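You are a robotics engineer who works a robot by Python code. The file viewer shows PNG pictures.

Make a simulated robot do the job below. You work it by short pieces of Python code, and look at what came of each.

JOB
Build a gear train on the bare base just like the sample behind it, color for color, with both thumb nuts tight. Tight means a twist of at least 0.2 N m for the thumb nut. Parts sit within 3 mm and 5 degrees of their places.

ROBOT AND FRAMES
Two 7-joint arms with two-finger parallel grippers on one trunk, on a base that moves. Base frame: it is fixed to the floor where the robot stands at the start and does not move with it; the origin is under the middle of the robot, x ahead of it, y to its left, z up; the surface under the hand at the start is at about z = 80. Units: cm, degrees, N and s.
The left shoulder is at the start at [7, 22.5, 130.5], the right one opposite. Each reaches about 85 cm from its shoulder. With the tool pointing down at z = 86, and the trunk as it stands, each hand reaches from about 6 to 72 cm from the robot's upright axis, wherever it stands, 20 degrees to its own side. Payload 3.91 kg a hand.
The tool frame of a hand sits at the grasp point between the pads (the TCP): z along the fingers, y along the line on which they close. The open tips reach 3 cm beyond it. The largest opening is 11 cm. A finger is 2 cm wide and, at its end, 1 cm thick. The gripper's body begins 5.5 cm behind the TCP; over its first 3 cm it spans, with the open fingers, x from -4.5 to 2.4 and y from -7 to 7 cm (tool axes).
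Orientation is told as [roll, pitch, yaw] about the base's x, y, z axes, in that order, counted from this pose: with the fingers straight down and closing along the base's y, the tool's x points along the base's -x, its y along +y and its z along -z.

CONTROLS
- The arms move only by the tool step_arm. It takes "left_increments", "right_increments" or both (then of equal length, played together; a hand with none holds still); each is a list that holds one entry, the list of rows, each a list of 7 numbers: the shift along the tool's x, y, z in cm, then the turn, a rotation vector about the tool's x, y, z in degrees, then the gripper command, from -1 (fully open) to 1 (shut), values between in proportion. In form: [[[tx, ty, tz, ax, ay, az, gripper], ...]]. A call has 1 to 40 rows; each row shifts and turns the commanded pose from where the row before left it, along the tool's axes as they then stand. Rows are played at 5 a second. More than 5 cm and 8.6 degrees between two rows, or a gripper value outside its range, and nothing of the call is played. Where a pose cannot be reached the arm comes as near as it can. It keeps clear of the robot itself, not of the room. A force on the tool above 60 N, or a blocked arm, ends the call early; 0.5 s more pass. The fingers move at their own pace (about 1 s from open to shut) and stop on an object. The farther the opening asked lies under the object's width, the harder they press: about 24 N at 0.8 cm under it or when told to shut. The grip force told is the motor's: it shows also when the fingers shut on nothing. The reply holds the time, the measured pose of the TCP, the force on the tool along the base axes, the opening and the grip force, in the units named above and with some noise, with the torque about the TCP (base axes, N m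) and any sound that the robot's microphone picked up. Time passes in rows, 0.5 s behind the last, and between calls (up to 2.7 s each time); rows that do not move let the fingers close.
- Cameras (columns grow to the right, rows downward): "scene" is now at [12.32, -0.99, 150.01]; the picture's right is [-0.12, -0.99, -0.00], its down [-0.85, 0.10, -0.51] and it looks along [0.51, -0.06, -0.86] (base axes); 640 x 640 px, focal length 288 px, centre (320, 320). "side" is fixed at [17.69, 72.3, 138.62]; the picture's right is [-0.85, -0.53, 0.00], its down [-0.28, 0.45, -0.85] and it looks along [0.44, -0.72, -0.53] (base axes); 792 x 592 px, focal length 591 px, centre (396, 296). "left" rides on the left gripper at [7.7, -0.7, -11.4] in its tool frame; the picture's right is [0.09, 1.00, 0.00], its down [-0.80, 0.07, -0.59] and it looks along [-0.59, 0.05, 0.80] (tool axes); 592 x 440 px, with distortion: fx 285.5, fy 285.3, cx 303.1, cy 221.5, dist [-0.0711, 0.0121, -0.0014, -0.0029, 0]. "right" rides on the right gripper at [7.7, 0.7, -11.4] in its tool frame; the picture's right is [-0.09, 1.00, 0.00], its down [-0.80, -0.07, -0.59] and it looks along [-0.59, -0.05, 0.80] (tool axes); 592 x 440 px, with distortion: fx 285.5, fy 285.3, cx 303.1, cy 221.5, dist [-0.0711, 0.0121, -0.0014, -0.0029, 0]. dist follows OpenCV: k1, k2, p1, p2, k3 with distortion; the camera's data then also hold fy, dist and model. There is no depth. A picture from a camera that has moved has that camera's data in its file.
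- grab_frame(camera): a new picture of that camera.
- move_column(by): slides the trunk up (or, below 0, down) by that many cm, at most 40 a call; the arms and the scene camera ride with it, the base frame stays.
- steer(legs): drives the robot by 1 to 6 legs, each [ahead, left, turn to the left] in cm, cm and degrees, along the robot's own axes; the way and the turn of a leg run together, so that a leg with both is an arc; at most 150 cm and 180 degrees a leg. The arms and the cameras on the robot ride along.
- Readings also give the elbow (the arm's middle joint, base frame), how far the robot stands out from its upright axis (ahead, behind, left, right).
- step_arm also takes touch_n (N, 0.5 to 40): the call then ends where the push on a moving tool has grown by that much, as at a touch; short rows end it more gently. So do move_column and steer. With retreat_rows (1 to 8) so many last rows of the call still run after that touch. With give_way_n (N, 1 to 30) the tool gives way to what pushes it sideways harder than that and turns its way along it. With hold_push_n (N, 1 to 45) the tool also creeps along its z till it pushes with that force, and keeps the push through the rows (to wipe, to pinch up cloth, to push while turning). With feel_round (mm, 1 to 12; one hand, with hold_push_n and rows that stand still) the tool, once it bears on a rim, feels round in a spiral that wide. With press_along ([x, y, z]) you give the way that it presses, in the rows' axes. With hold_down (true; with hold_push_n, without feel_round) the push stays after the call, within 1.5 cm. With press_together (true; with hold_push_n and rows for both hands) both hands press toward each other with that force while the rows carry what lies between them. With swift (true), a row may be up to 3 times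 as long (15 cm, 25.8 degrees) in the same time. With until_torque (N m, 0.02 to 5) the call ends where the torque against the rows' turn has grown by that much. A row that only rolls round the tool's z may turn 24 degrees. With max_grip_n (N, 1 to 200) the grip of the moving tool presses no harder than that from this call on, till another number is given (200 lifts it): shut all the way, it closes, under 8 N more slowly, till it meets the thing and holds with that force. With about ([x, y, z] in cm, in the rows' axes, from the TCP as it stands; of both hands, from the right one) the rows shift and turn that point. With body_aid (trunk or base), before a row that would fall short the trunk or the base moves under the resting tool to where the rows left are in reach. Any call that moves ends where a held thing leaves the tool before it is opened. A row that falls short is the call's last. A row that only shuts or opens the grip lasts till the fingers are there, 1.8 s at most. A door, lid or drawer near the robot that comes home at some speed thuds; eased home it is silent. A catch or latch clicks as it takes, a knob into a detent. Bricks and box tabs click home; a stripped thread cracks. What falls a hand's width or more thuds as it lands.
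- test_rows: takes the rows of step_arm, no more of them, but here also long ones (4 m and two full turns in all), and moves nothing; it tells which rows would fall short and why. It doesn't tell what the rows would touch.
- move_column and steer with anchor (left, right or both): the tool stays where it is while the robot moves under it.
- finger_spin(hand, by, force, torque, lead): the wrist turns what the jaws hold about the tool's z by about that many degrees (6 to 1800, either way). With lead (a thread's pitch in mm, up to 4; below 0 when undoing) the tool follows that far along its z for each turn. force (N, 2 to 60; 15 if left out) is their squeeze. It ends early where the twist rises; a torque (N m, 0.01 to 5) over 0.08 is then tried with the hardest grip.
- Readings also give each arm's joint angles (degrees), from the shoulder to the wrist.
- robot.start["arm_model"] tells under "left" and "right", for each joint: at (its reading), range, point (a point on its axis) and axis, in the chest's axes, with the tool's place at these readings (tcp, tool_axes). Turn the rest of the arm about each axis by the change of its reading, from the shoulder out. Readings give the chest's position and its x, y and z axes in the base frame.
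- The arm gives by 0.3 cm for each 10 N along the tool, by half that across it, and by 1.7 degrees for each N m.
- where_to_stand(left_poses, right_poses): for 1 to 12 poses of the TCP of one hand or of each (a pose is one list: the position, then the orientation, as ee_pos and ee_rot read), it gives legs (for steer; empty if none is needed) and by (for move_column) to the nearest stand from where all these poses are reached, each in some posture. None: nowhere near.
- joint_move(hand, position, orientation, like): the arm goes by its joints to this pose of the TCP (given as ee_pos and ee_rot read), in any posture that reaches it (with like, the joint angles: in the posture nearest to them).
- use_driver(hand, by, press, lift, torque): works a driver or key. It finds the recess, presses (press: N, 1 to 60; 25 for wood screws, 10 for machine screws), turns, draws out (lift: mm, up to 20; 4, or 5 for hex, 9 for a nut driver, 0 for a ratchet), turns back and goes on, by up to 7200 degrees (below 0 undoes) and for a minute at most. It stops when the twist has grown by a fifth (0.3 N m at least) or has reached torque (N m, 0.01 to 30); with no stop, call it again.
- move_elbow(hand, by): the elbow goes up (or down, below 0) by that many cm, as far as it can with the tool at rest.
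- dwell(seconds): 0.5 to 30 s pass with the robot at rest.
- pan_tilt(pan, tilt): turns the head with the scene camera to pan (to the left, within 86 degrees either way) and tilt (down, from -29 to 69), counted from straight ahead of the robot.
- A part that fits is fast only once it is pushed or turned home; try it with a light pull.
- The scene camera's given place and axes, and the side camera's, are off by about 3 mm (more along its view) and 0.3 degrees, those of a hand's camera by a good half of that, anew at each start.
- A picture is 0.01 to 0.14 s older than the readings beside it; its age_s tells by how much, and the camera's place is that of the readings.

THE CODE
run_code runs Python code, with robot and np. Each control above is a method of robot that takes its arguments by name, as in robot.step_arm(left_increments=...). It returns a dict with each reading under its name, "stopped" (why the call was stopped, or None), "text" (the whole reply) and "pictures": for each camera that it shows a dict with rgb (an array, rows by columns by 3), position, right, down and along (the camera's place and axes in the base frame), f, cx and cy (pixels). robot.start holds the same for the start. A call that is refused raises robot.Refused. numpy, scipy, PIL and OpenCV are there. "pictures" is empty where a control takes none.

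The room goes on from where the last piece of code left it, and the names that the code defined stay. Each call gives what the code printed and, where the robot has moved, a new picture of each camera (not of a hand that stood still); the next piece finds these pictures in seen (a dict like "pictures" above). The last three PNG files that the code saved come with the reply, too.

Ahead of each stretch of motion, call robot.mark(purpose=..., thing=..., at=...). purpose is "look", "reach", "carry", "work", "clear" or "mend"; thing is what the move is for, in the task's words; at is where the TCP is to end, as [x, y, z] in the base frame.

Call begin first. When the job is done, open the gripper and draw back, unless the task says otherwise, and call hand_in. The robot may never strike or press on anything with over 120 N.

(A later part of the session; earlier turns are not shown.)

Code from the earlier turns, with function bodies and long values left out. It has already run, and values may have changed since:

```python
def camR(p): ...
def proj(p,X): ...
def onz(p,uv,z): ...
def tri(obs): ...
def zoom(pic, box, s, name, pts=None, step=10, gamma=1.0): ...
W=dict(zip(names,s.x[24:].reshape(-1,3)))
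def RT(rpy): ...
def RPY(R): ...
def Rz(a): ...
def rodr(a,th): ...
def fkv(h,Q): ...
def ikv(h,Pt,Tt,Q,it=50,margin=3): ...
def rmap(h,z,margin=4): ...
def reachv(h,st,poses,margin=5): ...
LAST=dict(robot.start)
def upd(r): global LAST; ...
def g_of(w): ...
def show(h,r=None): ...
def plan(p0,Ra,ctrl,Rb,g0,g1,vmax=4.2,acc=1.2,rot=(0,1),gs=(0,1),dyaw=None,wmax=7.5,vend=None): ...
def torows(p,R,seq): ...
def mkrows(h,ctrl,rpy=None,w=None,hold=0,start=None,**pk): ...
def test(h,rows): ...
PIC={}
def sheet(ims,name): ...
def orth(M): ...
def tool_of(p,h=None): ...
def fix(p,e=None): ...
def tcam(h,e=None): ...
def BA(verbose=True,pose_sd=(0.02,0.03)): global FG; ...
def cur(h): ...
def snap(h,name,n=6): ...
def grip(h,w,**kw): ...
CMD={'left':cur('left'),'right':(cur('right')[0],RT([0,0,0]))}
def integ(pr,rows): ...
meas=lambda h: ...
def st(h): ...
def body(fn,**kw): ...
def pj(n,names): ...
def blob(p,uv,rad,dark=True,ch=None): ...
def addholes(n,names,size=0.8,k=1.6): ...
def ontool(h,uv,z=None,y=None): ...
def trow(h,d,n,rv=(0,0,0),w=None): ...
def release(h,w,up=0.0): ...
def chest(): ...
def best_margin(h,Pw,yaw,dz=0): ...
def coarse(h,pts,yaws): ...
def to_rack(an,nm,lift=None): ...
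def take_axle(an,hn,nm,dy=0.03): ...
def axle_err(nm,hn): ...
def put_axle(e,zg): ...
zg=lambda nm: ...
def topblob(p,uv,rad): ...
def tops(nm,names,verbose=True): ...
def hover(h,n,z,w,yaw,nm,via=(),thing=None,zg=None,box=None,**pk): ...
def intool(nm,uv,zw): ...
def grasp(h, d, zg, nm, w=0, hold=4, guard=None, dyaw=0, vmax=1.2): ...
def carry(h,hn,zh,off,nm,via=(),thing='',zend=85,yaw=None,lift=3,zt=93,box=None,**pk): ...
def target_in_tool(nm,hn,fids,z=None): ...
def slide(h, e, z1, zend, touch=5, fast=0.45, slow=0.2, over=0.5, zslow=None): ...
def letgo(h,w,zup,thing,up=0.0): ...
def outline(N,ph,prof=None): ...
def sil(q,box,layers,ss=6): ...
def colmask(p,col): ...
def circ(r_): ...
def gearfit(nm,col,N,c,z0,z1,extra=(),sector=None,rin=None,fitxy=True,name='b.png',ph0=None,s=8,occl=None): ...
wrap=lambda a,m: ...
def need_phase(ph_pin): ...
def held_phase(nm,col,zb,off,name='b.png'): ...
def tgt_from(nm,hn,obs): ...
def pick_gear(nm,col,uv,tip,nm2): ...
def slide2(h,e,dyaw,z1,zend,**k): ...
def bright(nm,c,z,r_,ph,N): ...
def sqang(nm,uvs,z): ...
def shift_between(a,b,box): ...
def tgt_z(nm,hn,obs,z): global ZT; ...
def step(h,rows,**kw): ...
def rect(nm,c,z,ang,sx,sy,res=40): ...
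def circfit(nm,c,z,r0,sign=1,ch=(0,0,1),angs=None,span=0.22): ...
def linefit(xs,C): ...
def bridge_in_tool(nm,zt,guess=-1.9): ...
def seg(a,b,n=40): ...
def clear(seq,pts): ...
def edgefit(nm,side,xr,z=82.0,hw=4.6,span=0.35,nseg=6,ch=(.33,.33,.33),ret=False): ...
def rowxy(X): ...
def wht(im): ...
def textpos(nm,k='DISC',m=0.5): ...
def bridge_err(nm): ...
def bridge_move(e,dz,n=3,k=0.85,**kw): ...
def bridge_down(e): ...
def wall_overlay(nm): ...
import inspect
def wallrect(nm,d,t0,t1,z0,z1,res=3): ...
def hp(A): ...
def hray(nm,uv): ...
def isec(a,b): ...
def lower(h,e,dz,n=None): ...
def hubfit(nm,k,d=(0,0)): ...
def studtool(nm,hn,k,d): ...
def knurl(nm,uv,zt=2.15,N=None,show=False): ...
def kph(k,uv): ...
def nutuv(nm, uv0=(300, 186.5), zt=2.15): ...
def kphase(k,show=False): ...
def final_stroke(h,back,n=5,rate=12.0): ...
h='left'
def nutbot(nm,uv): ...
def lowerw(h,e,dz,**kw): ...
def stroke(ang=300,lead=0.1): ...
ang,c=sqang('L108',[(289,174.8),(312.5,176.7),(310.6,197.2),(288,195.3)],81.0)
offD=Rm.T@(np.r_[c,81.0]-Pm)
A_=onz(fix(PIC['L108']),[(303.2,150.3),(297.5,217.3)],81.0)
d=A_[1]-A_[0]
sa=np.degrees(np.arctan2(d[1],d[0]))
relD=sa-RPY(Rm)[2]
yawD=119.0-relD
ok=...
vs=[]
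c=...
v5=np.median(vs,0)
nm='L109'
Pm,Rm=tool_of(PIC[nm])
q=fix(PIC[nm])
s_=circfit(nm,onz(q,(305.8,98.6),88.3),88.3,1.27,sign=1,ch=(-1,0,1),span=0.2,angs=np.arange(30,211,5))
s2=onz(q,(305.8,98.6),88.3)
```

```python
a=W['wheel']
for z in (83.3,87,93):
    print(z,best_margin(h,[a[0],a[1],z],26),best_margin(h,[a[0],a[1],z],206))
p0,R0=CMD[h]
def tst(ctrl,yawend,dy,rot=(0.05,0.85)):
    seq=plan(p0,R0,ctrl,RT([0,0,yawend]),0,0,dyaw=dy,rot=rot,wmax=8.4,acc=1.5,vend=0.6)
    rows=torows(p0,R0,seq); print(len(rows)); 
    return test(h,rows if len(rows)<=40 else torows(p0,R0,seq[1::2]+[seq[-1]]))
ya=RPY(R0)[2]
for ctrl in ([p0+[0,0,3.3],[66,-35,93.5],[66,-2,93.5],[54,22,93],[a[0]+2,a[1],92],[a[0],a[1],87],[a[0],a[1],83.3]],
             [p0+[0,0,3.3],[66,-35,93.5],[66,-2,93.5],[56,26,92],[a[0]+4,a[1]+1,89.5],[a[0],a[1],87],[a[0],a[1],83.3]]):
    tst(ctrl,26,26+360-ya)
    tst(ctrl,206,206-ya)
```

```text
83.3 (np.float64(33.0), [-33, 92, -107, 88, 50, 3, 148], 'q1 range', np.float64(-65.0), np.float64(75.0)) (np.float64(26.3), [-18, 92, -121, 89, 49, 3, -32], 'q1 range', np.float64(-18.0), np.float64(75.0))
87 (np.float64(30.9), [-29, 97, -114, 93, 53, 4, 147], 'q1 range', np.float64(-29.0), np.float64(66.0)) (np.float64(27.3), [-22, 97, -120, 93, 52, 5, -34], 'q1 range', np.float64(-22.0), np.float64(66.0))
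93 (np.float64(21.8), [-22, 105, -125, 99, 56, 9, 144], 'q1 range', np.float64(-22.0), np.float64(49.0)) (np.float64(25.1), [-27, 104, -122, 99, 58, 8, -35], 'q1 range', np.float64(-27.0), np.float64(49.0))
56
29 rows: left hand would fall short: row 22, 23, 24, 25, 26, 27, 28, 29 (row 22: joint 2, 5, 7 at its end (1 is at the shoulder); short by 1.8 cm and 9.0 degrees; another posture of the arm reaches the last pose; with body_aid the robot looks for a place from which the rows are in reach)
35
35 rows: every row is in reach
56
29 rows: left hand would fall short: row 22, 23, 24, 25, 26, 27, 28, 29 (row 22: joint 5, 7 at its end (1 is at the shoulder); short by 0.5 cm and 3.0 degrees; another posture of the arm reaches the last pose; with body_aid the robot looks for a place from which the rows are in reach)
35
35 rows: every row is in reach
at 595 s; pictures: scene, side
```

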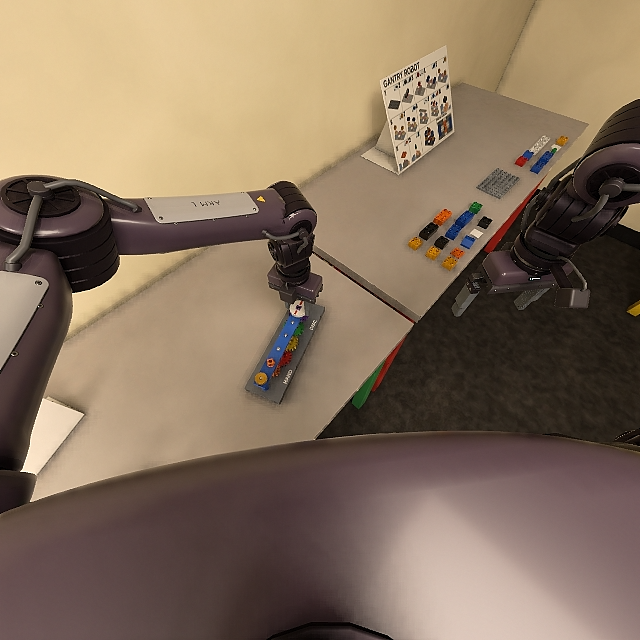

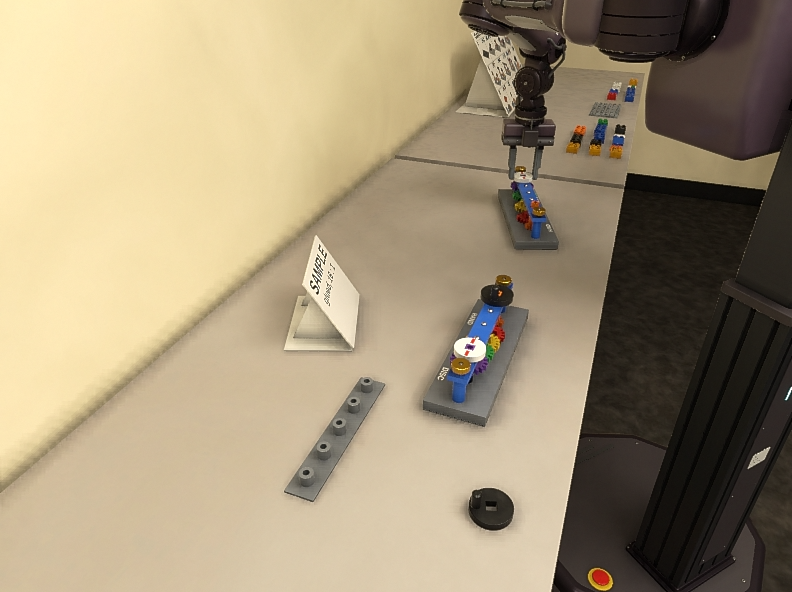

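```python
P_=CMD[h][0]
robot.mark(purpose='clear',thing='white disc',at=[P_[0],P_[1],92.0])
step(h,[[0,0,0,0,0,0,g_of(5.6)]]+[[0,0,-0.6,0,0,0,g_of(5.6)],[0,0,-1.2,0,0,0,g_of(5.6)]])
snap(h,'L111')
P_=CMD[h][0]; ya=RPY(meas(h)[1])[2]
ctrl=[P_+[0.3,1.5,1.6],[66,-35,93.6],[66,-2,93.5],[56,25,92.5],[a[0]+4,a[1]+1,90.5],[a[0],a[1],89.5],[a[0],a[1],87.3]]
rows=mkrows(h,ctrl,206,w=7.0,hold=1,dyaw=206-ya,rot=(0.05,0.85),acc=1.5,vend=0.6)
if 'every row' in test(h,rows):
    robot.mark(purpose='reach',thing='black hand wheel',at=[a[0],a[1],83.25])
    step(h,rows); st(h); snap(h,'L112'); print(LAST['left_elbow'])
    zoom(PIC['L112'],(250,105,355,210),10,'a.png',pj('L112',['wheel']),step=5,gamma=0.55)
    zoom(PIC['L111'],(240,70,360,260),6,'b.png',step=5,gamma=0.7)
```

```text
38 rows: every row is in reach
left t 604.9 P [31.59 28.56 87.09] rpy [  -0.11    0.02 -153.53] F [0.2, 0.3, 0.3] T [0.02, 0.01, 0.0] w 6.92 gf 0.0 q [56, 140, -143, 98, -13, 17, 43] stop None
     meas-cmd [-0.37 -0.22 -0.21] [0.11 0.03 0.47]
[27.75, 15.42, 139.4]
at 605 s; pictures: scene, left, side, a.png, b.png
```

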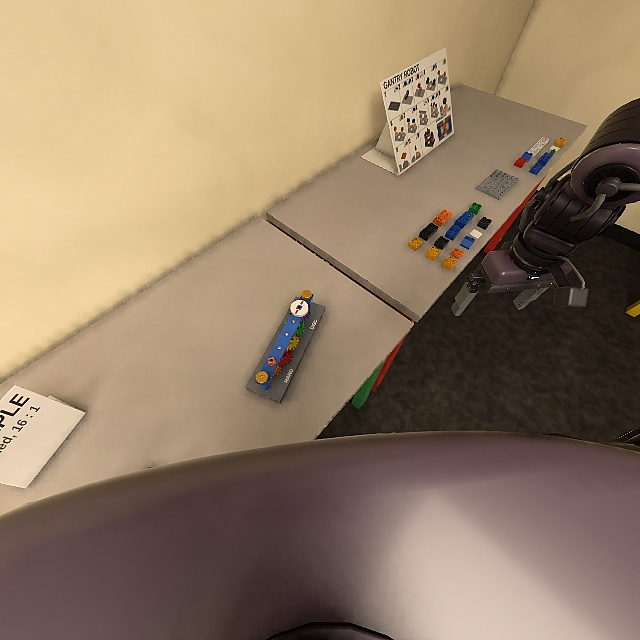

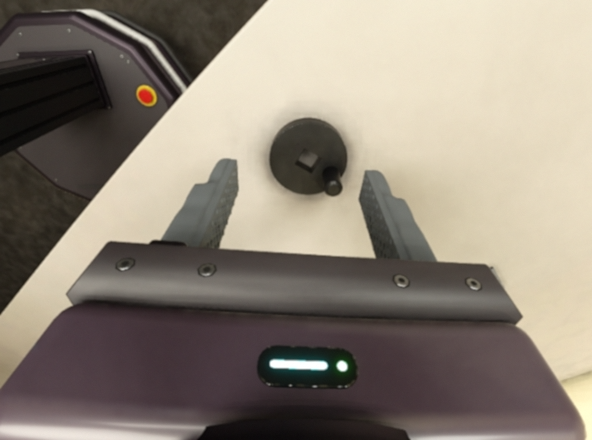

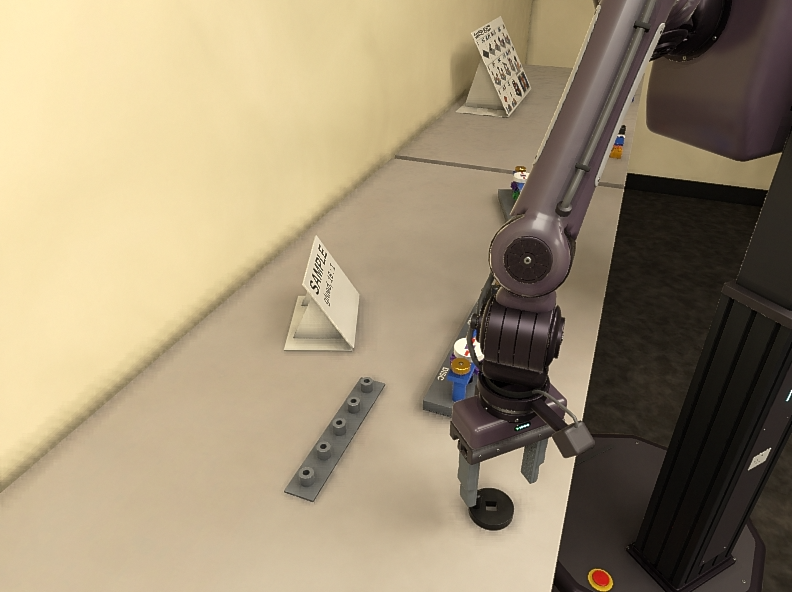

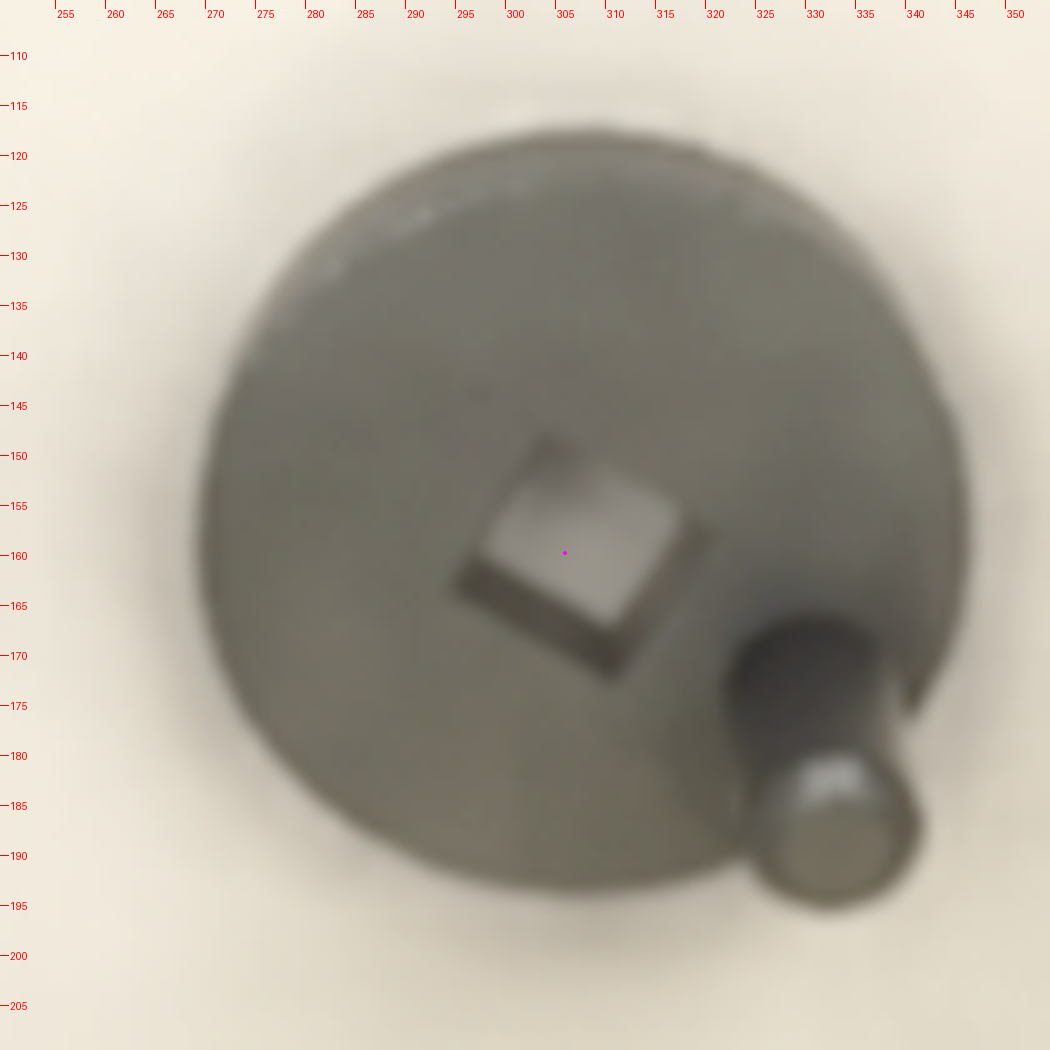

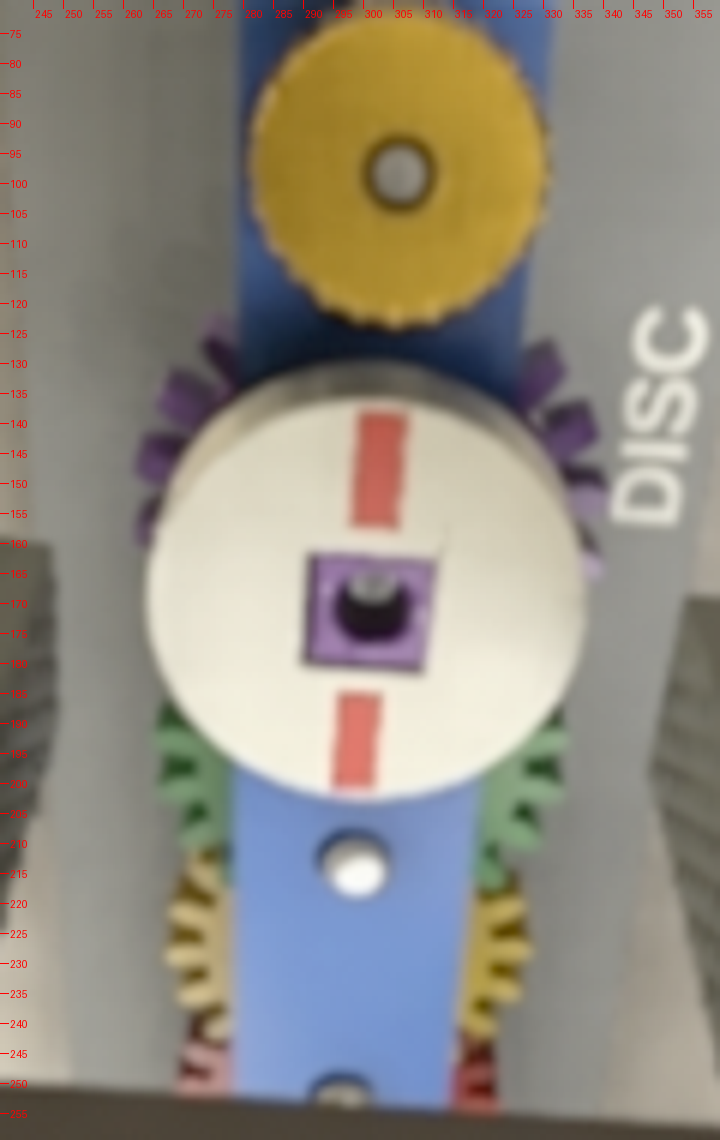

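```python
print(LAST['text']); print(RPY(tool_of(PIC['L112'])[1]),tool_of(PIC['L112'])[0]); print(RPY(CMD[h][1]),RPY(cur(h)[1]))
print(tool_of(PIC['L112'])[1],CMD[h][1])
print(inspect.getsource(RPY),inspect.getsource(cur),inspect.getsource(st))
print(PIC['L112']['position'],PIC['L112']['along'],seen['left']['position'],seen['left']['along'])
```

```text
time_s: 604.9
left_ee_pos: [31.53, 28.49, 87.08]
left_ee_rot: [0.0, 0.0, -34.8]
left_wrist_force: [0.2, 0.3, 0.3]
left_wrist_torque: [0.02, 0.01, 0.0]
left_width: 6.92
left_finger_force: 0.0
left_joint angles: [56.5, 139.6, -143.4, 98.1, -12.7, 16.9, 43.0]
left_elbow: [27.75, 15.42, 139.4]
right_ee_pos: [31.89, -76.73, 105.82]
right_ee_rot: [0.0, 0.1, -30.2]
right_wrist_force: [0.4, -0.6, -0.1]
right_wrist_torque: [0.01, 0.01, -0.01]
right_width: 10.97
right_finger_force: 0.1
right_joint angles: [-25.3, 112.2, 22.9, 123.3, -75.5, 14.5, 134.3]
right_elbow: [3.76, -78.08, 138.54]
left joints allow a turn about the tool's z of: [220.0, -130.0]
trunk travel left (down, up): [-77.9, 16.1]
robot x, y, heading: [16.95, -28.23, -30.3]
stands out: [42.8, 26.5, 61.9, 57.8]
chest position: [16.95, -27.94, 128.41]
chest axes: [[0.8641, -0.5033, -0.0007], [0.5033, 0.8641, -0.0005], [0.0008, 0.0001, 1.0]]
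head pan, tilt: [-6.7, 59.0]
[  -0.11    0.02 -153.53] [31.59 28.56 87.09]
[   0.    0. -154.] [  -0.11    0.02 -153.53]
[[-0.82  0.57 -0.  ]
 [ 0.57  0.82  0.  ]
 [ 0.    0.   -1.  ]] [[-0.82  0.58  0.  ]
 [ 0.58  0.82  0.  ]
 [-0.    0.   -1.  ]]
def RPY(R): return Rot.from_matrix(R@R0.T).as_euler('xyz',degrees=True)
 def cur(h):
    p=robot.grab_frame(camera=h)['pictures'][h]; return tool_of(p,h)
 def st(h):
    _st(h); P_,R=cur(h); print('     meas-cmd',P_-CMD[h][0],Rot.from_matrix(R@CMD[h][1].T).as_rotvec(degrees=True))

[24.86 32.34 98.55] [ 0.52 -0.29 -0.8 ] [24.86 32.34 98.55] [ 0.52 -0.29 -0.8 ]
at 605 s; pictures: none, as the robot has not moved
```

```python
R0=np.diag([-1.,1.,-1.]); print(RPY(cur(h)[1]),RPY(CMD[h][1]))
nm='L112'; Pm,Rm=tool_of(PIC[nm]); q=fix(PIC[nm])
for z in (80.8,80.9,81.0):
    print(z,sqang(nm,[(304.3,147.5),(320.8,157.8),(310.7,173),(294.5,163)],z),circfit(nm,W['wheel'],z,2.6,sign=1,ch=(1,1,1),span=0.3,angs=np.r_[np.arange(-120,5,5),np.arange(45,60,5)]))
print(onz(q,(310.3,167.2),80.0),onz(q,(310.7,173),80.9),onz(q,(310.7,173),81.0))
print(tri([(q,(333,188.8)),(fix(PIC['S4']),(476,493.5))]), onz(q,(330.5,173.5),80.9))
```

```text
[  0.07   0.09 -34.82] [  0.    -0.   -35.29]
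L112 side 1.3072262919123987 centre [32.1  28.82]
80.8 (np.float64(27.91518082020649), array([32.1 , 28.82])) (array([32.13, 28.83]), np.float64(2.6155299561687912), np.float64(0.041864887325755))
L112 side 1.2998613543407394 centre [32.06 28.84]
80.9 (np.float64(27.915180820206576), array([32.06, 28.84])) (array([32.09, 28.85]), np.float64(2.600829826438245), np.float64(0.041954496846994024))
L112 side 1.2924964167690853 centre [32.02 28.86]
81.0 (np.float64(27.915180820206444), array([32.02, 28.86])) (array([32.05, 28.87]), np.float64(2.5861270048834633), np.float64(0.042037740342584444))
[32.97 28.57 80.  ] [32.97 28.57 80.9 ] [32.93 28.6  81.  ]
(array([33.6 , 29.75, 83.13]), [array([-0. , -0.1]), array([-0., -0.])]) [33.68 29.73 80.9 ]
at 605 s; pictures: none, as the robot has not moved
```

```python
W['wheel']=np.array([32.07,28.84,80.9]); a=W['wheel']
Pm,Rm=cur(h); Pc,Rc=CMD[h]; bias=Pc-Pm; print(bias)
G=np.array([a[0],a[1],83.25])+bias*[0.8,0.8,1.0]
rows=mkrows(h,[[G[0],G[1],Pc[2]-1.0],G],28.0,start=CMD[h],vmax=1.2,acc=0.5,vend=0.2,rot=(0,0.6),wmax=8.4,hold=0)
if 'every row' in test(h,rows):
    step(h,rows); st(h); snap(h,'L113')
    Pm,Rm=tool_of(PIC['L113'])
    c=circfit('L113',W['wheel'],80.9,2.6,sign=1,ch=(1,1,1),span=0.35,angs=np.r_[np.arange(-50,10,4),np.arange(55,110,4)]); print(c,Rm.T@(np.r_[c[0],80.9]-Pm))
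    zoom(PIC['L113'],(240,130,360,250),8,'a.png',pj('L113',['wheel']),step=5,gamma=0.55)
```

```text
[0.37 0.22 0.21]
13 rows: every row is in reach
left t 607.8 P [31.97 28.76 83.36] rpy [ 0.01  0.15 28.23] F [0.8, 0.3, 0.4] T [-0.02, -0.03, -0.04] w 6.92 gf 0.1 q [68, 140, -146, 92, -19, 14, 101] stop None
     meas-cmd [-0.4  -0.25 -0.1 ] [-0.06  0.14  0.23]
(array([32.1 , 28.91]), np.float64(2.639701063675897), np.float64(0.003143539147218037)) [-0.2   0.06  2.46]
at 608 s; pictures: scene, left, side, a.png
```

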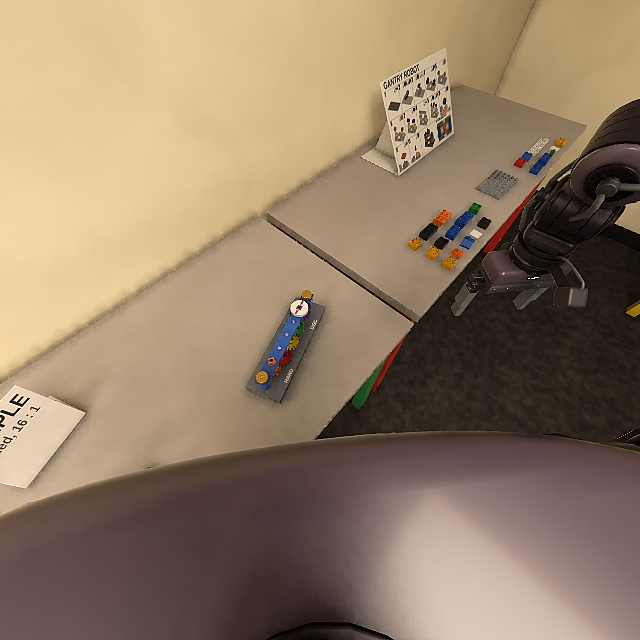

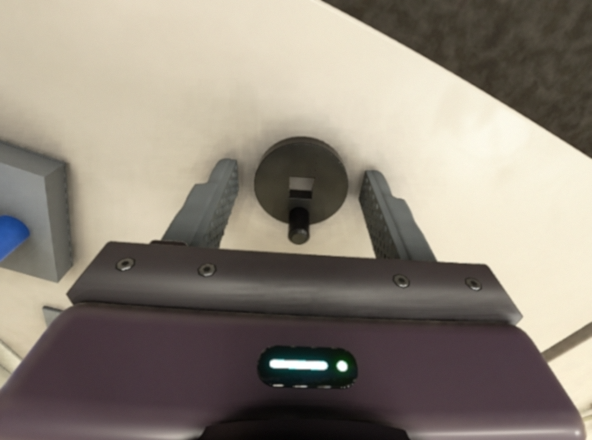

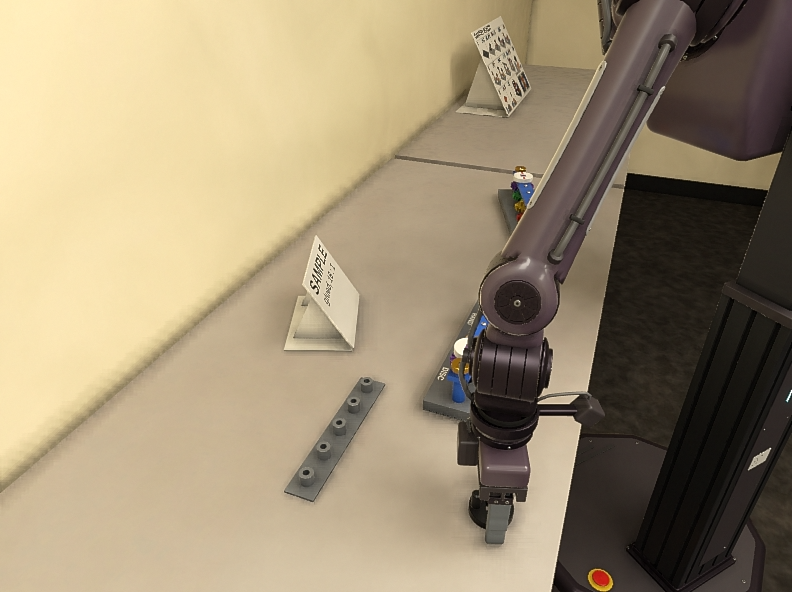

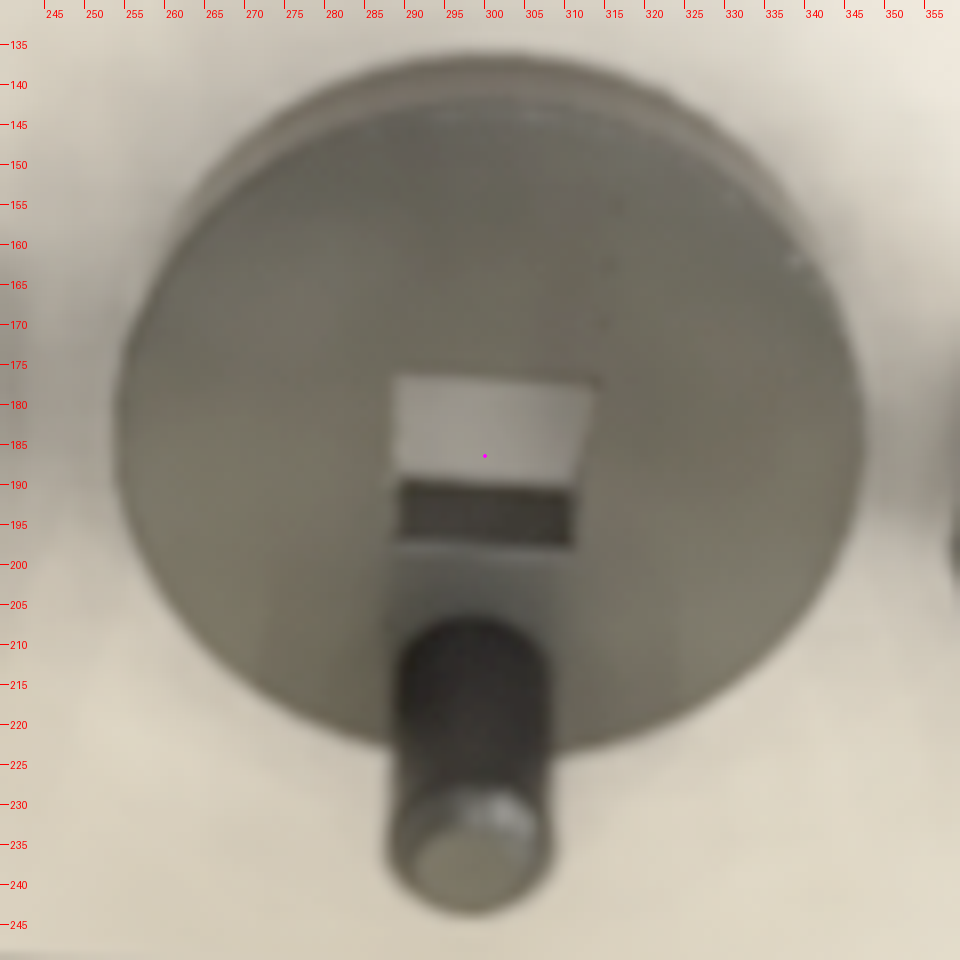

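```python
step(h,[[-0.13,0.03,0.12,0,0,0,g_of(6.2)],[0,0,0,0,0,0,1.0]]); st(h); snap(h,'L114')
Pm,Rm=tool_of(PIC['L114'])
c=circfit('L114',W['wheel'],80.9,2.62,sign=1,ch=(1,1,1),span=0.3,angs=np.r_[np.arange(-25,10,3),np.arange(50,85,3)]); print(c,Rm.T@(np.r_[c[0],80.9]-Pm))
zoom(PIC['L114'],(245,130,355,250),9,'a.png',step=5,gamma=0.5)
```

```text
left t 609.2 P [32.06 28.92 83.1 ] rpy [-0.34  0.14 28.26] F [0.1, -0.1, 0.2] T [0.01, 0.0, -0.05] w 5.06 gf 23.9 q [69, 140, -147, 91, -19, 15, 101] stop None
     meas-cmd [-0.41 -0.19 -0.24] [-0.37 -0.03  0.26]
(array([32.02, 28.88]), np.float64(2.62957357462258), np.float64(0.0027684326436910084)) [0.04 0.   2.2 ]
at 609 s; pictures: scene, left, side, a.png
```

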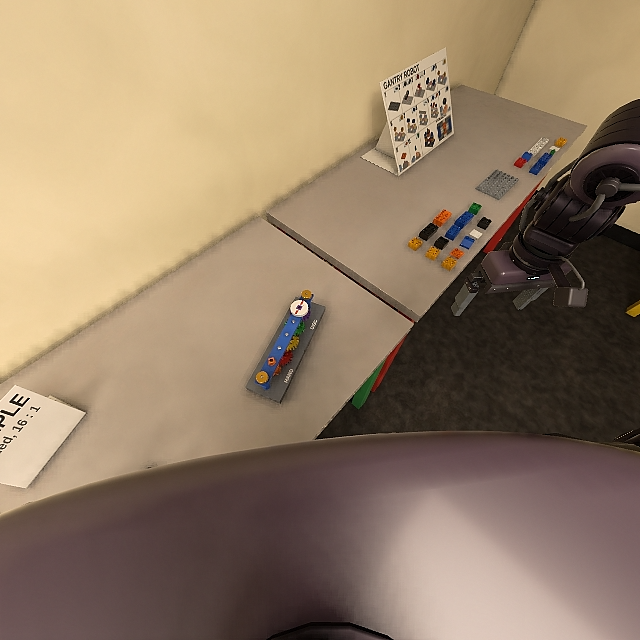

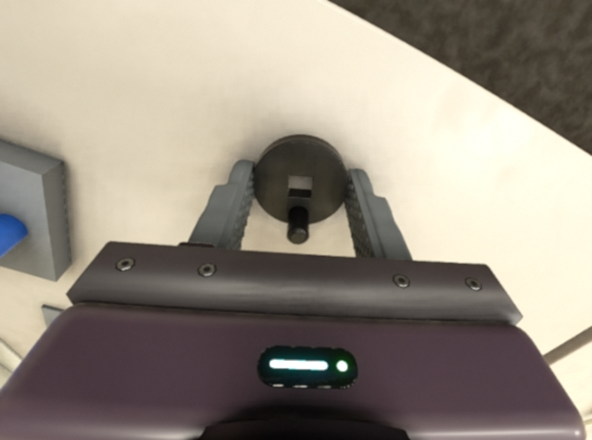

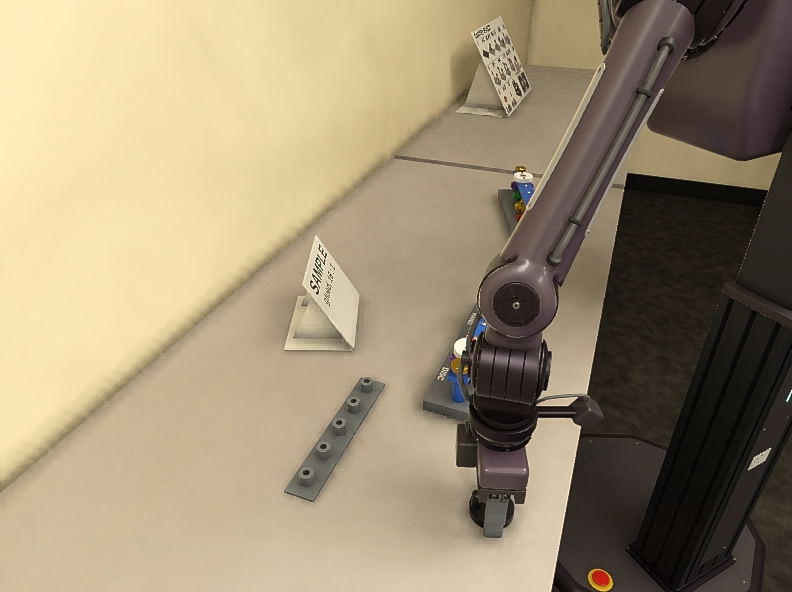

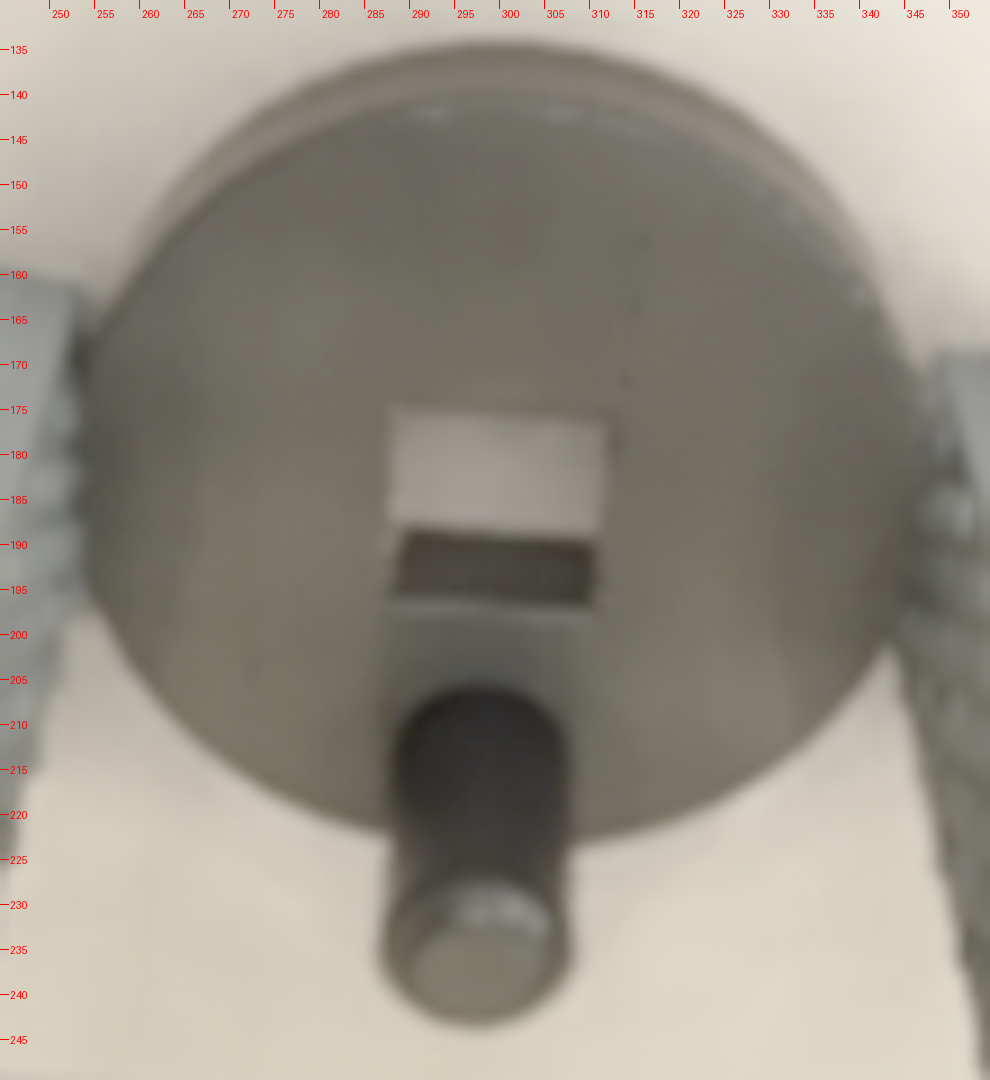

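```python
ang,c=sqang('L114',[(288,174.7),(312.3,176.3),(310.4,197.2),(287.8,195.7)],80.9); offW=Rm.T@(np.r_[c,80.9]-Pm)
pk=onz(fix(PIC['L114']),(297.7,237.3),83.1); d=pk[:2]-c; print(ang,'crank',np.degrees(np.arctan2(d[1],d[0])),offW,RPY(Rm))
relW=ang-RPY(Rm)[2]; print('rel',relW)
vs=[]
for nm in ['L105','L104']:
    s_=onz(fix(PIC[nm]),nutuv(nm,(299,187.5)),88.3 if nm=='L105' else 88.37); cc=circfit(nm,s_[:2]+W['h1'][:2]-W['sH'][:2],87.93,0.4,sign=1,ch=(1,0,0),span=0.14); vs.append(cc[0]-s_[:2]); print(nm,cc[0]-s_[:2],round(cc[1],2),round(cc[2],3))
print(W['h1']-W['sH'])
yawW=-108.8-np.clip(relW,-1.5,1.5)
T=np.array([*W['h1'][:2],91.9])+[0.03,0.03,0]-RT([0,0,yawW])@[0.05,0,0]
P_=CMD[h][0]
ctrl=[P_+[0,0,4],[39,30.5,90.5],[56,25,92.5],[66,-2,93.5],[60,-30,93.8],[T[0],T[1],93.8],T]
rows=mkrows(h,ctrl,yawW,hold=1,acc=0.7,vend=0.45,rot=(0.1,0.9),dyaw=yawW-RPY(meas(h)[1])[2])
print(len(rows))
if len(rows)<=40 and 'every row' in test(h,rows):
    robot.mark(purpose='carry',thing='black hand wheel',at=[T[0],T[1],90.2])
    step(h,rows); st(h); snap(h,'L115')
    zoom(PIC['L115'],(200,70,400,260),5,'a.png',proj(fix(PIC['L115']),[[*W['sH'][:2],88.3],[*W['h1'][:2],87.93],[*W['h2'][:2],87.07]]),step=10,gamma=0.6)
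```

```text
L114 side 1.2950758090634886 centre [32.04 28.87]
29.65255393722184 crank 30.564196142939068 [ 0.03 -0.02  2.2 ] [-0.34  0.14 28.26]
rel 1.3939332817383026
L105 [ 2.2  -3.67] 0.4 0.006
L104 [ 2.19 -3.74] 0.38 0.006
[ 2.17 -3.65  0.  ]
32
32 rows: every row is in reach
left t 616.4 P [ 53.78 -41.05  92.06] rpy [   0.11   -0.07 -109.86] F [0.1, 0.4, -0.5] T [0.02, 0.01, 0.03] w 5.06 gf 24.0 q [90, 26, -110, 111, -71, -7, 94] stop None
     meas-cmd [ 0.04 -0.05  0.16] [-0.1  -0.08  0.34]
at 616 s; pictures: scene, left, side, a.png
```

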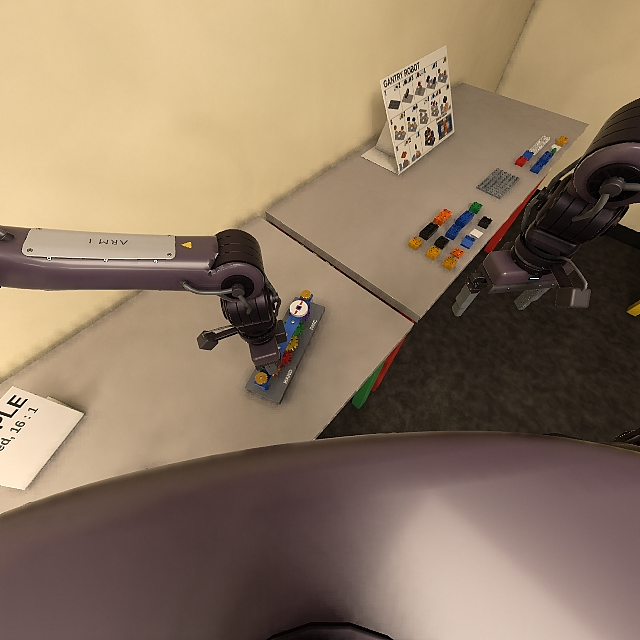

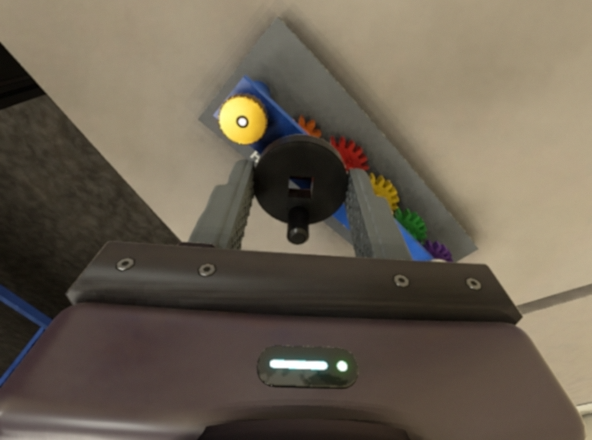

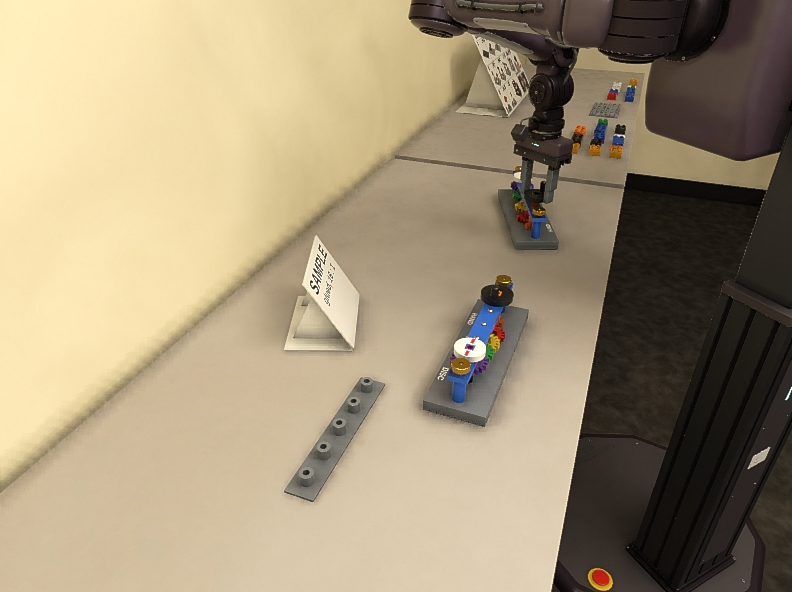

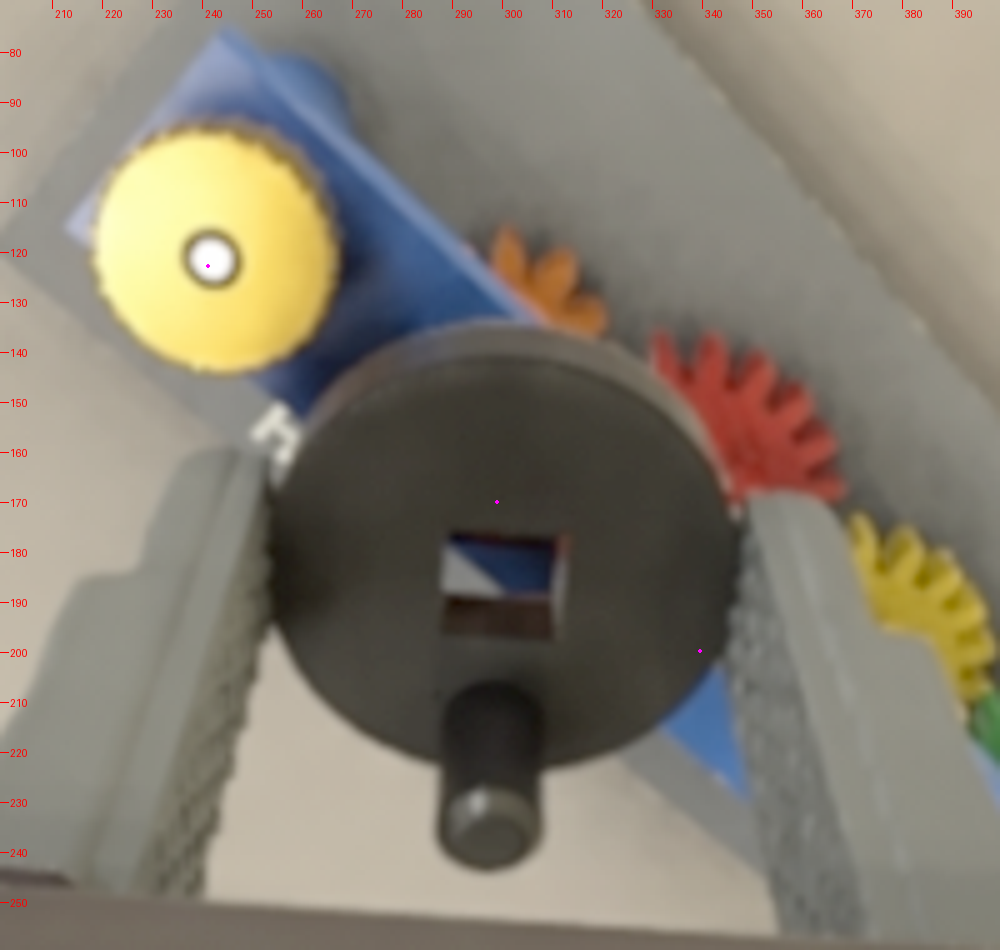

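```python
v1=np.array([2.195,-3.69])
def hub1(nm,uv0):
    Pm,Rm=tool_of(PIC[nm]); q=fix(PIC[nm])
    c=circfit(nm,onz(q,uv0,88.3),88.3,0.31,sign=1,ch=(1,1,0),span=0.07); print('stud',c)
    t=Rm.T@(np.r_[c[0]+v1,87.93]-Pm); t2=Rm.T@(np.r_[onz(q,uv0,88.3)[:2]+v1,87.93]-Pm); print('hub in tool',t,t2); return t
hub1('L115',(242.0,121.2))
sheet([zoom(PIC['L115'],(282,168,318,202),18,None,step=2,gamma=0.6),zoom(PIC['L115'],(224,104,260,138),18,None,step=2)],'a.png')
```

```text
stud (array([ 51.62, -37.28]), np.float64(0.3326762843961127), np.float64(0.002907255910822746))
hub in tool [ 0.09 -0.    4.13] [0.1  0.   4.13]
at 616 s; pictures: a.png
```

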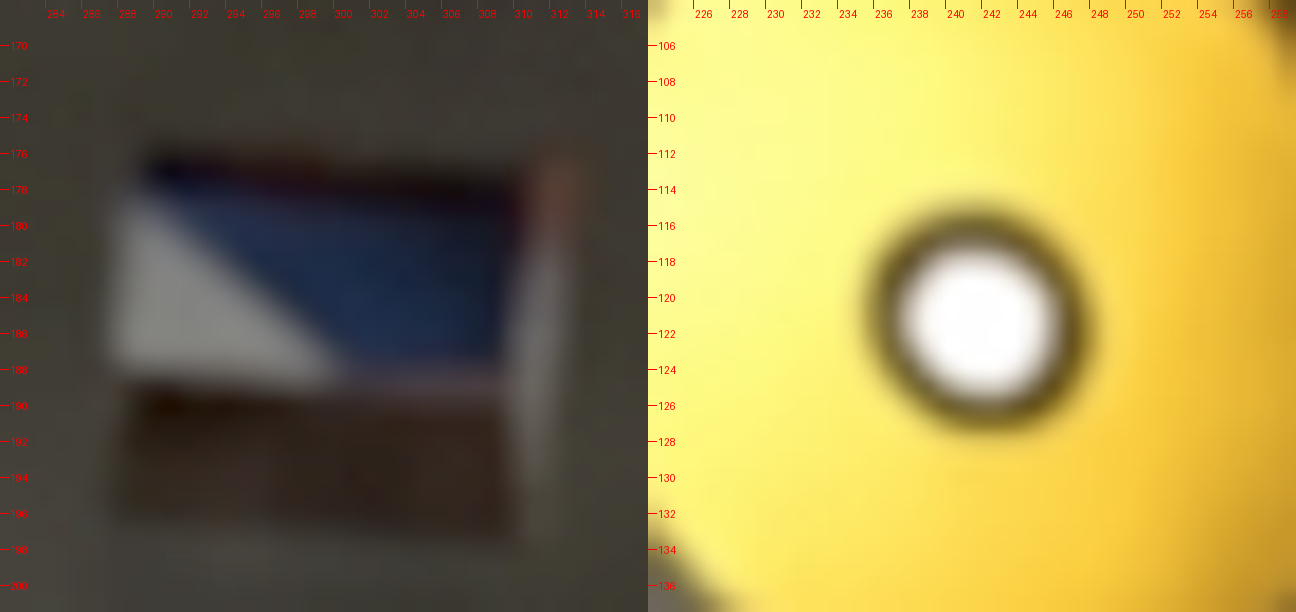

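```python
step(h,trow(h,(0.04,0.0,0.7),3)); st(h); snap(h,'L116')
uv0=np.ravel(proj(fix(PIC['L116']),np.array([51.62,-37.28,88.3]))); print(uv0); t=hub1('L116',uv0)
zoom(PIC['L116'],(282,168,318,202),26,'a.png',step=2,gamma=0.5)
```

```text
left t 617.3 P [ 53.73 -41.1   91.19] rpy [   0.01    0.07 -109.9 ] F [-0.1, -1.3, -0.3] T [-0.01, -0.01, 0.03] w 5.06 gf 24.2 q [90, 26, -111, 110, -70, -8, 93] stop None
     meas-cmd [-0.02 -0.14 -0.01] [ 0.06 -0.03  0.29]
[239.53 125.62]
stud (array([ 51.56, -37.28]), np.float64(0.3286671463334335), np.float64(0.0030074980874396236))
hub in tool [ 0.12 -0.02  3.26] [0.15 0.03 3.26]
at 617 s; pictures: scene, left, side, a.png
```

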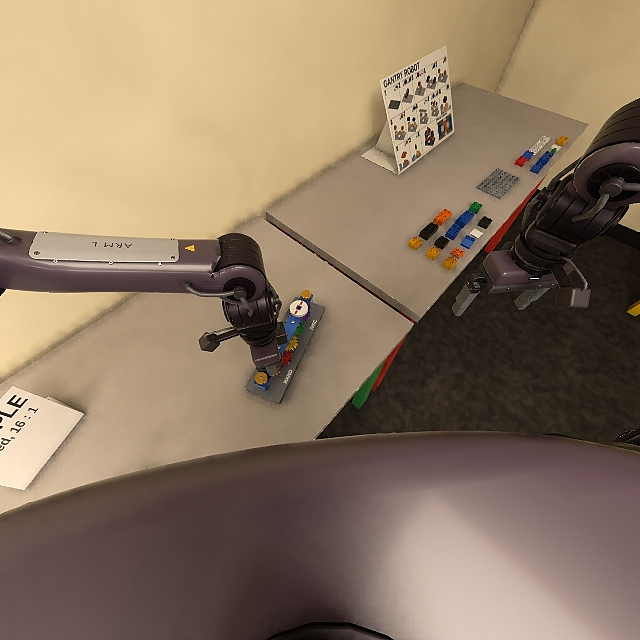

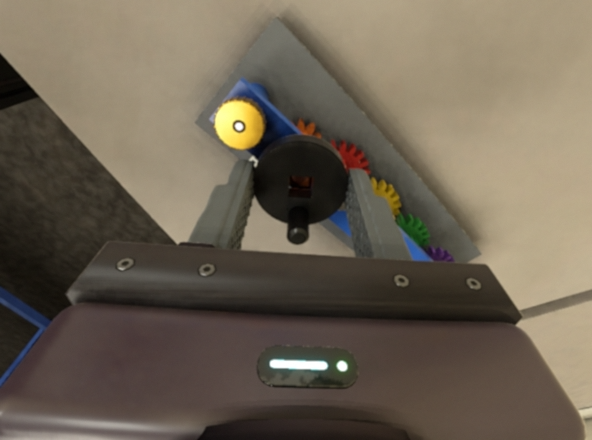

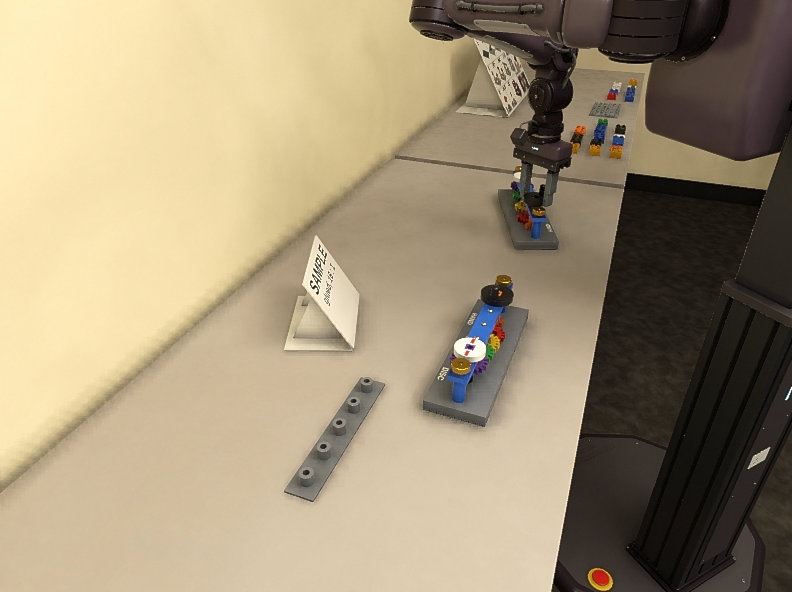

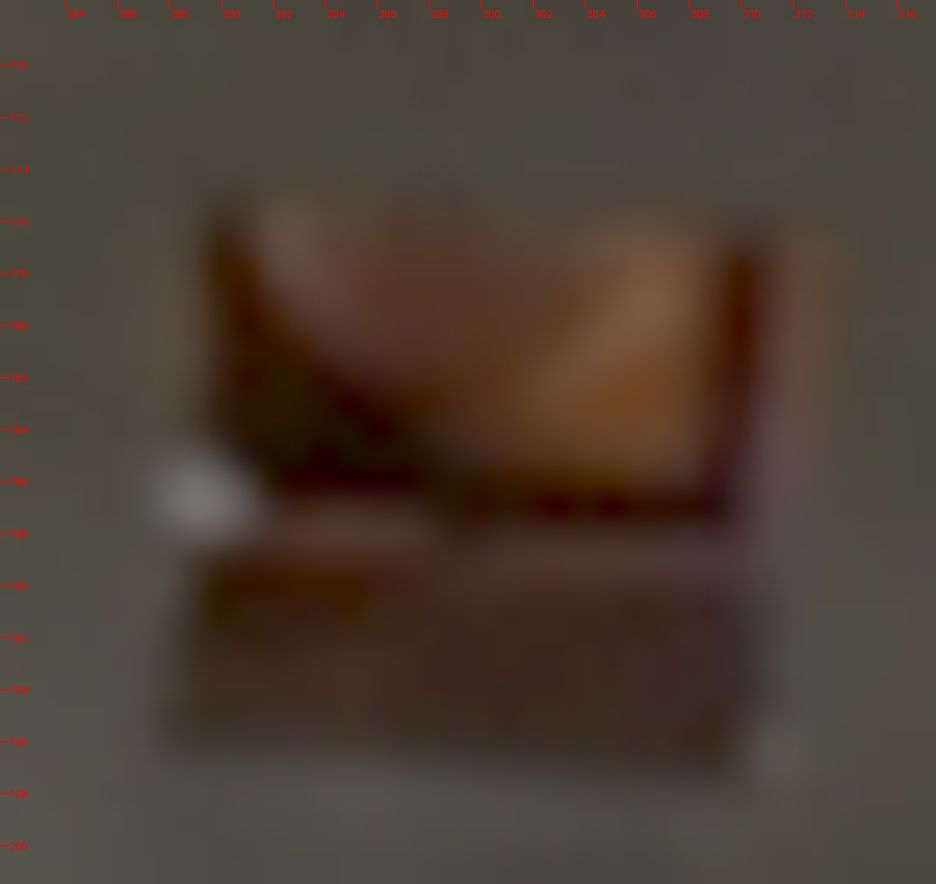

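```python
r=step(h,trow(h,(0.08,0,0),1)+trow(h,(0,0,1.5),12),touch_n=4); st(h); snap(h,'L117')
zoom(PIC['L117'],(200,70,400,260),5,'a.png',step=10,gamma=0.6)
```

```text
left t 618.8 P [ 53.84 -41.04  91.13] rpy [   0.1     0.   -109.78] F [1.3, 0.5, -0.1] T [-0.01, -0.05, 0.01] w 5.06 gf 23.8 q [90, 26, -111, 110, -70, -8, 93] stop stopped in row 5 (left hand): the force on the tool changed by as much as was asked; the commanded pose now lies on the row's line, as far along as the tool got
   >> stopped in row 5 (left hand): the force on the tool changed by as much as was asked; the commanded pose now lies on the row's line, as far along as the tool got
     meas-cmd [0. 0. 0.] [-0.03 -0.09  0.42]
at 619 s; pictures: scene, side, a.png
```

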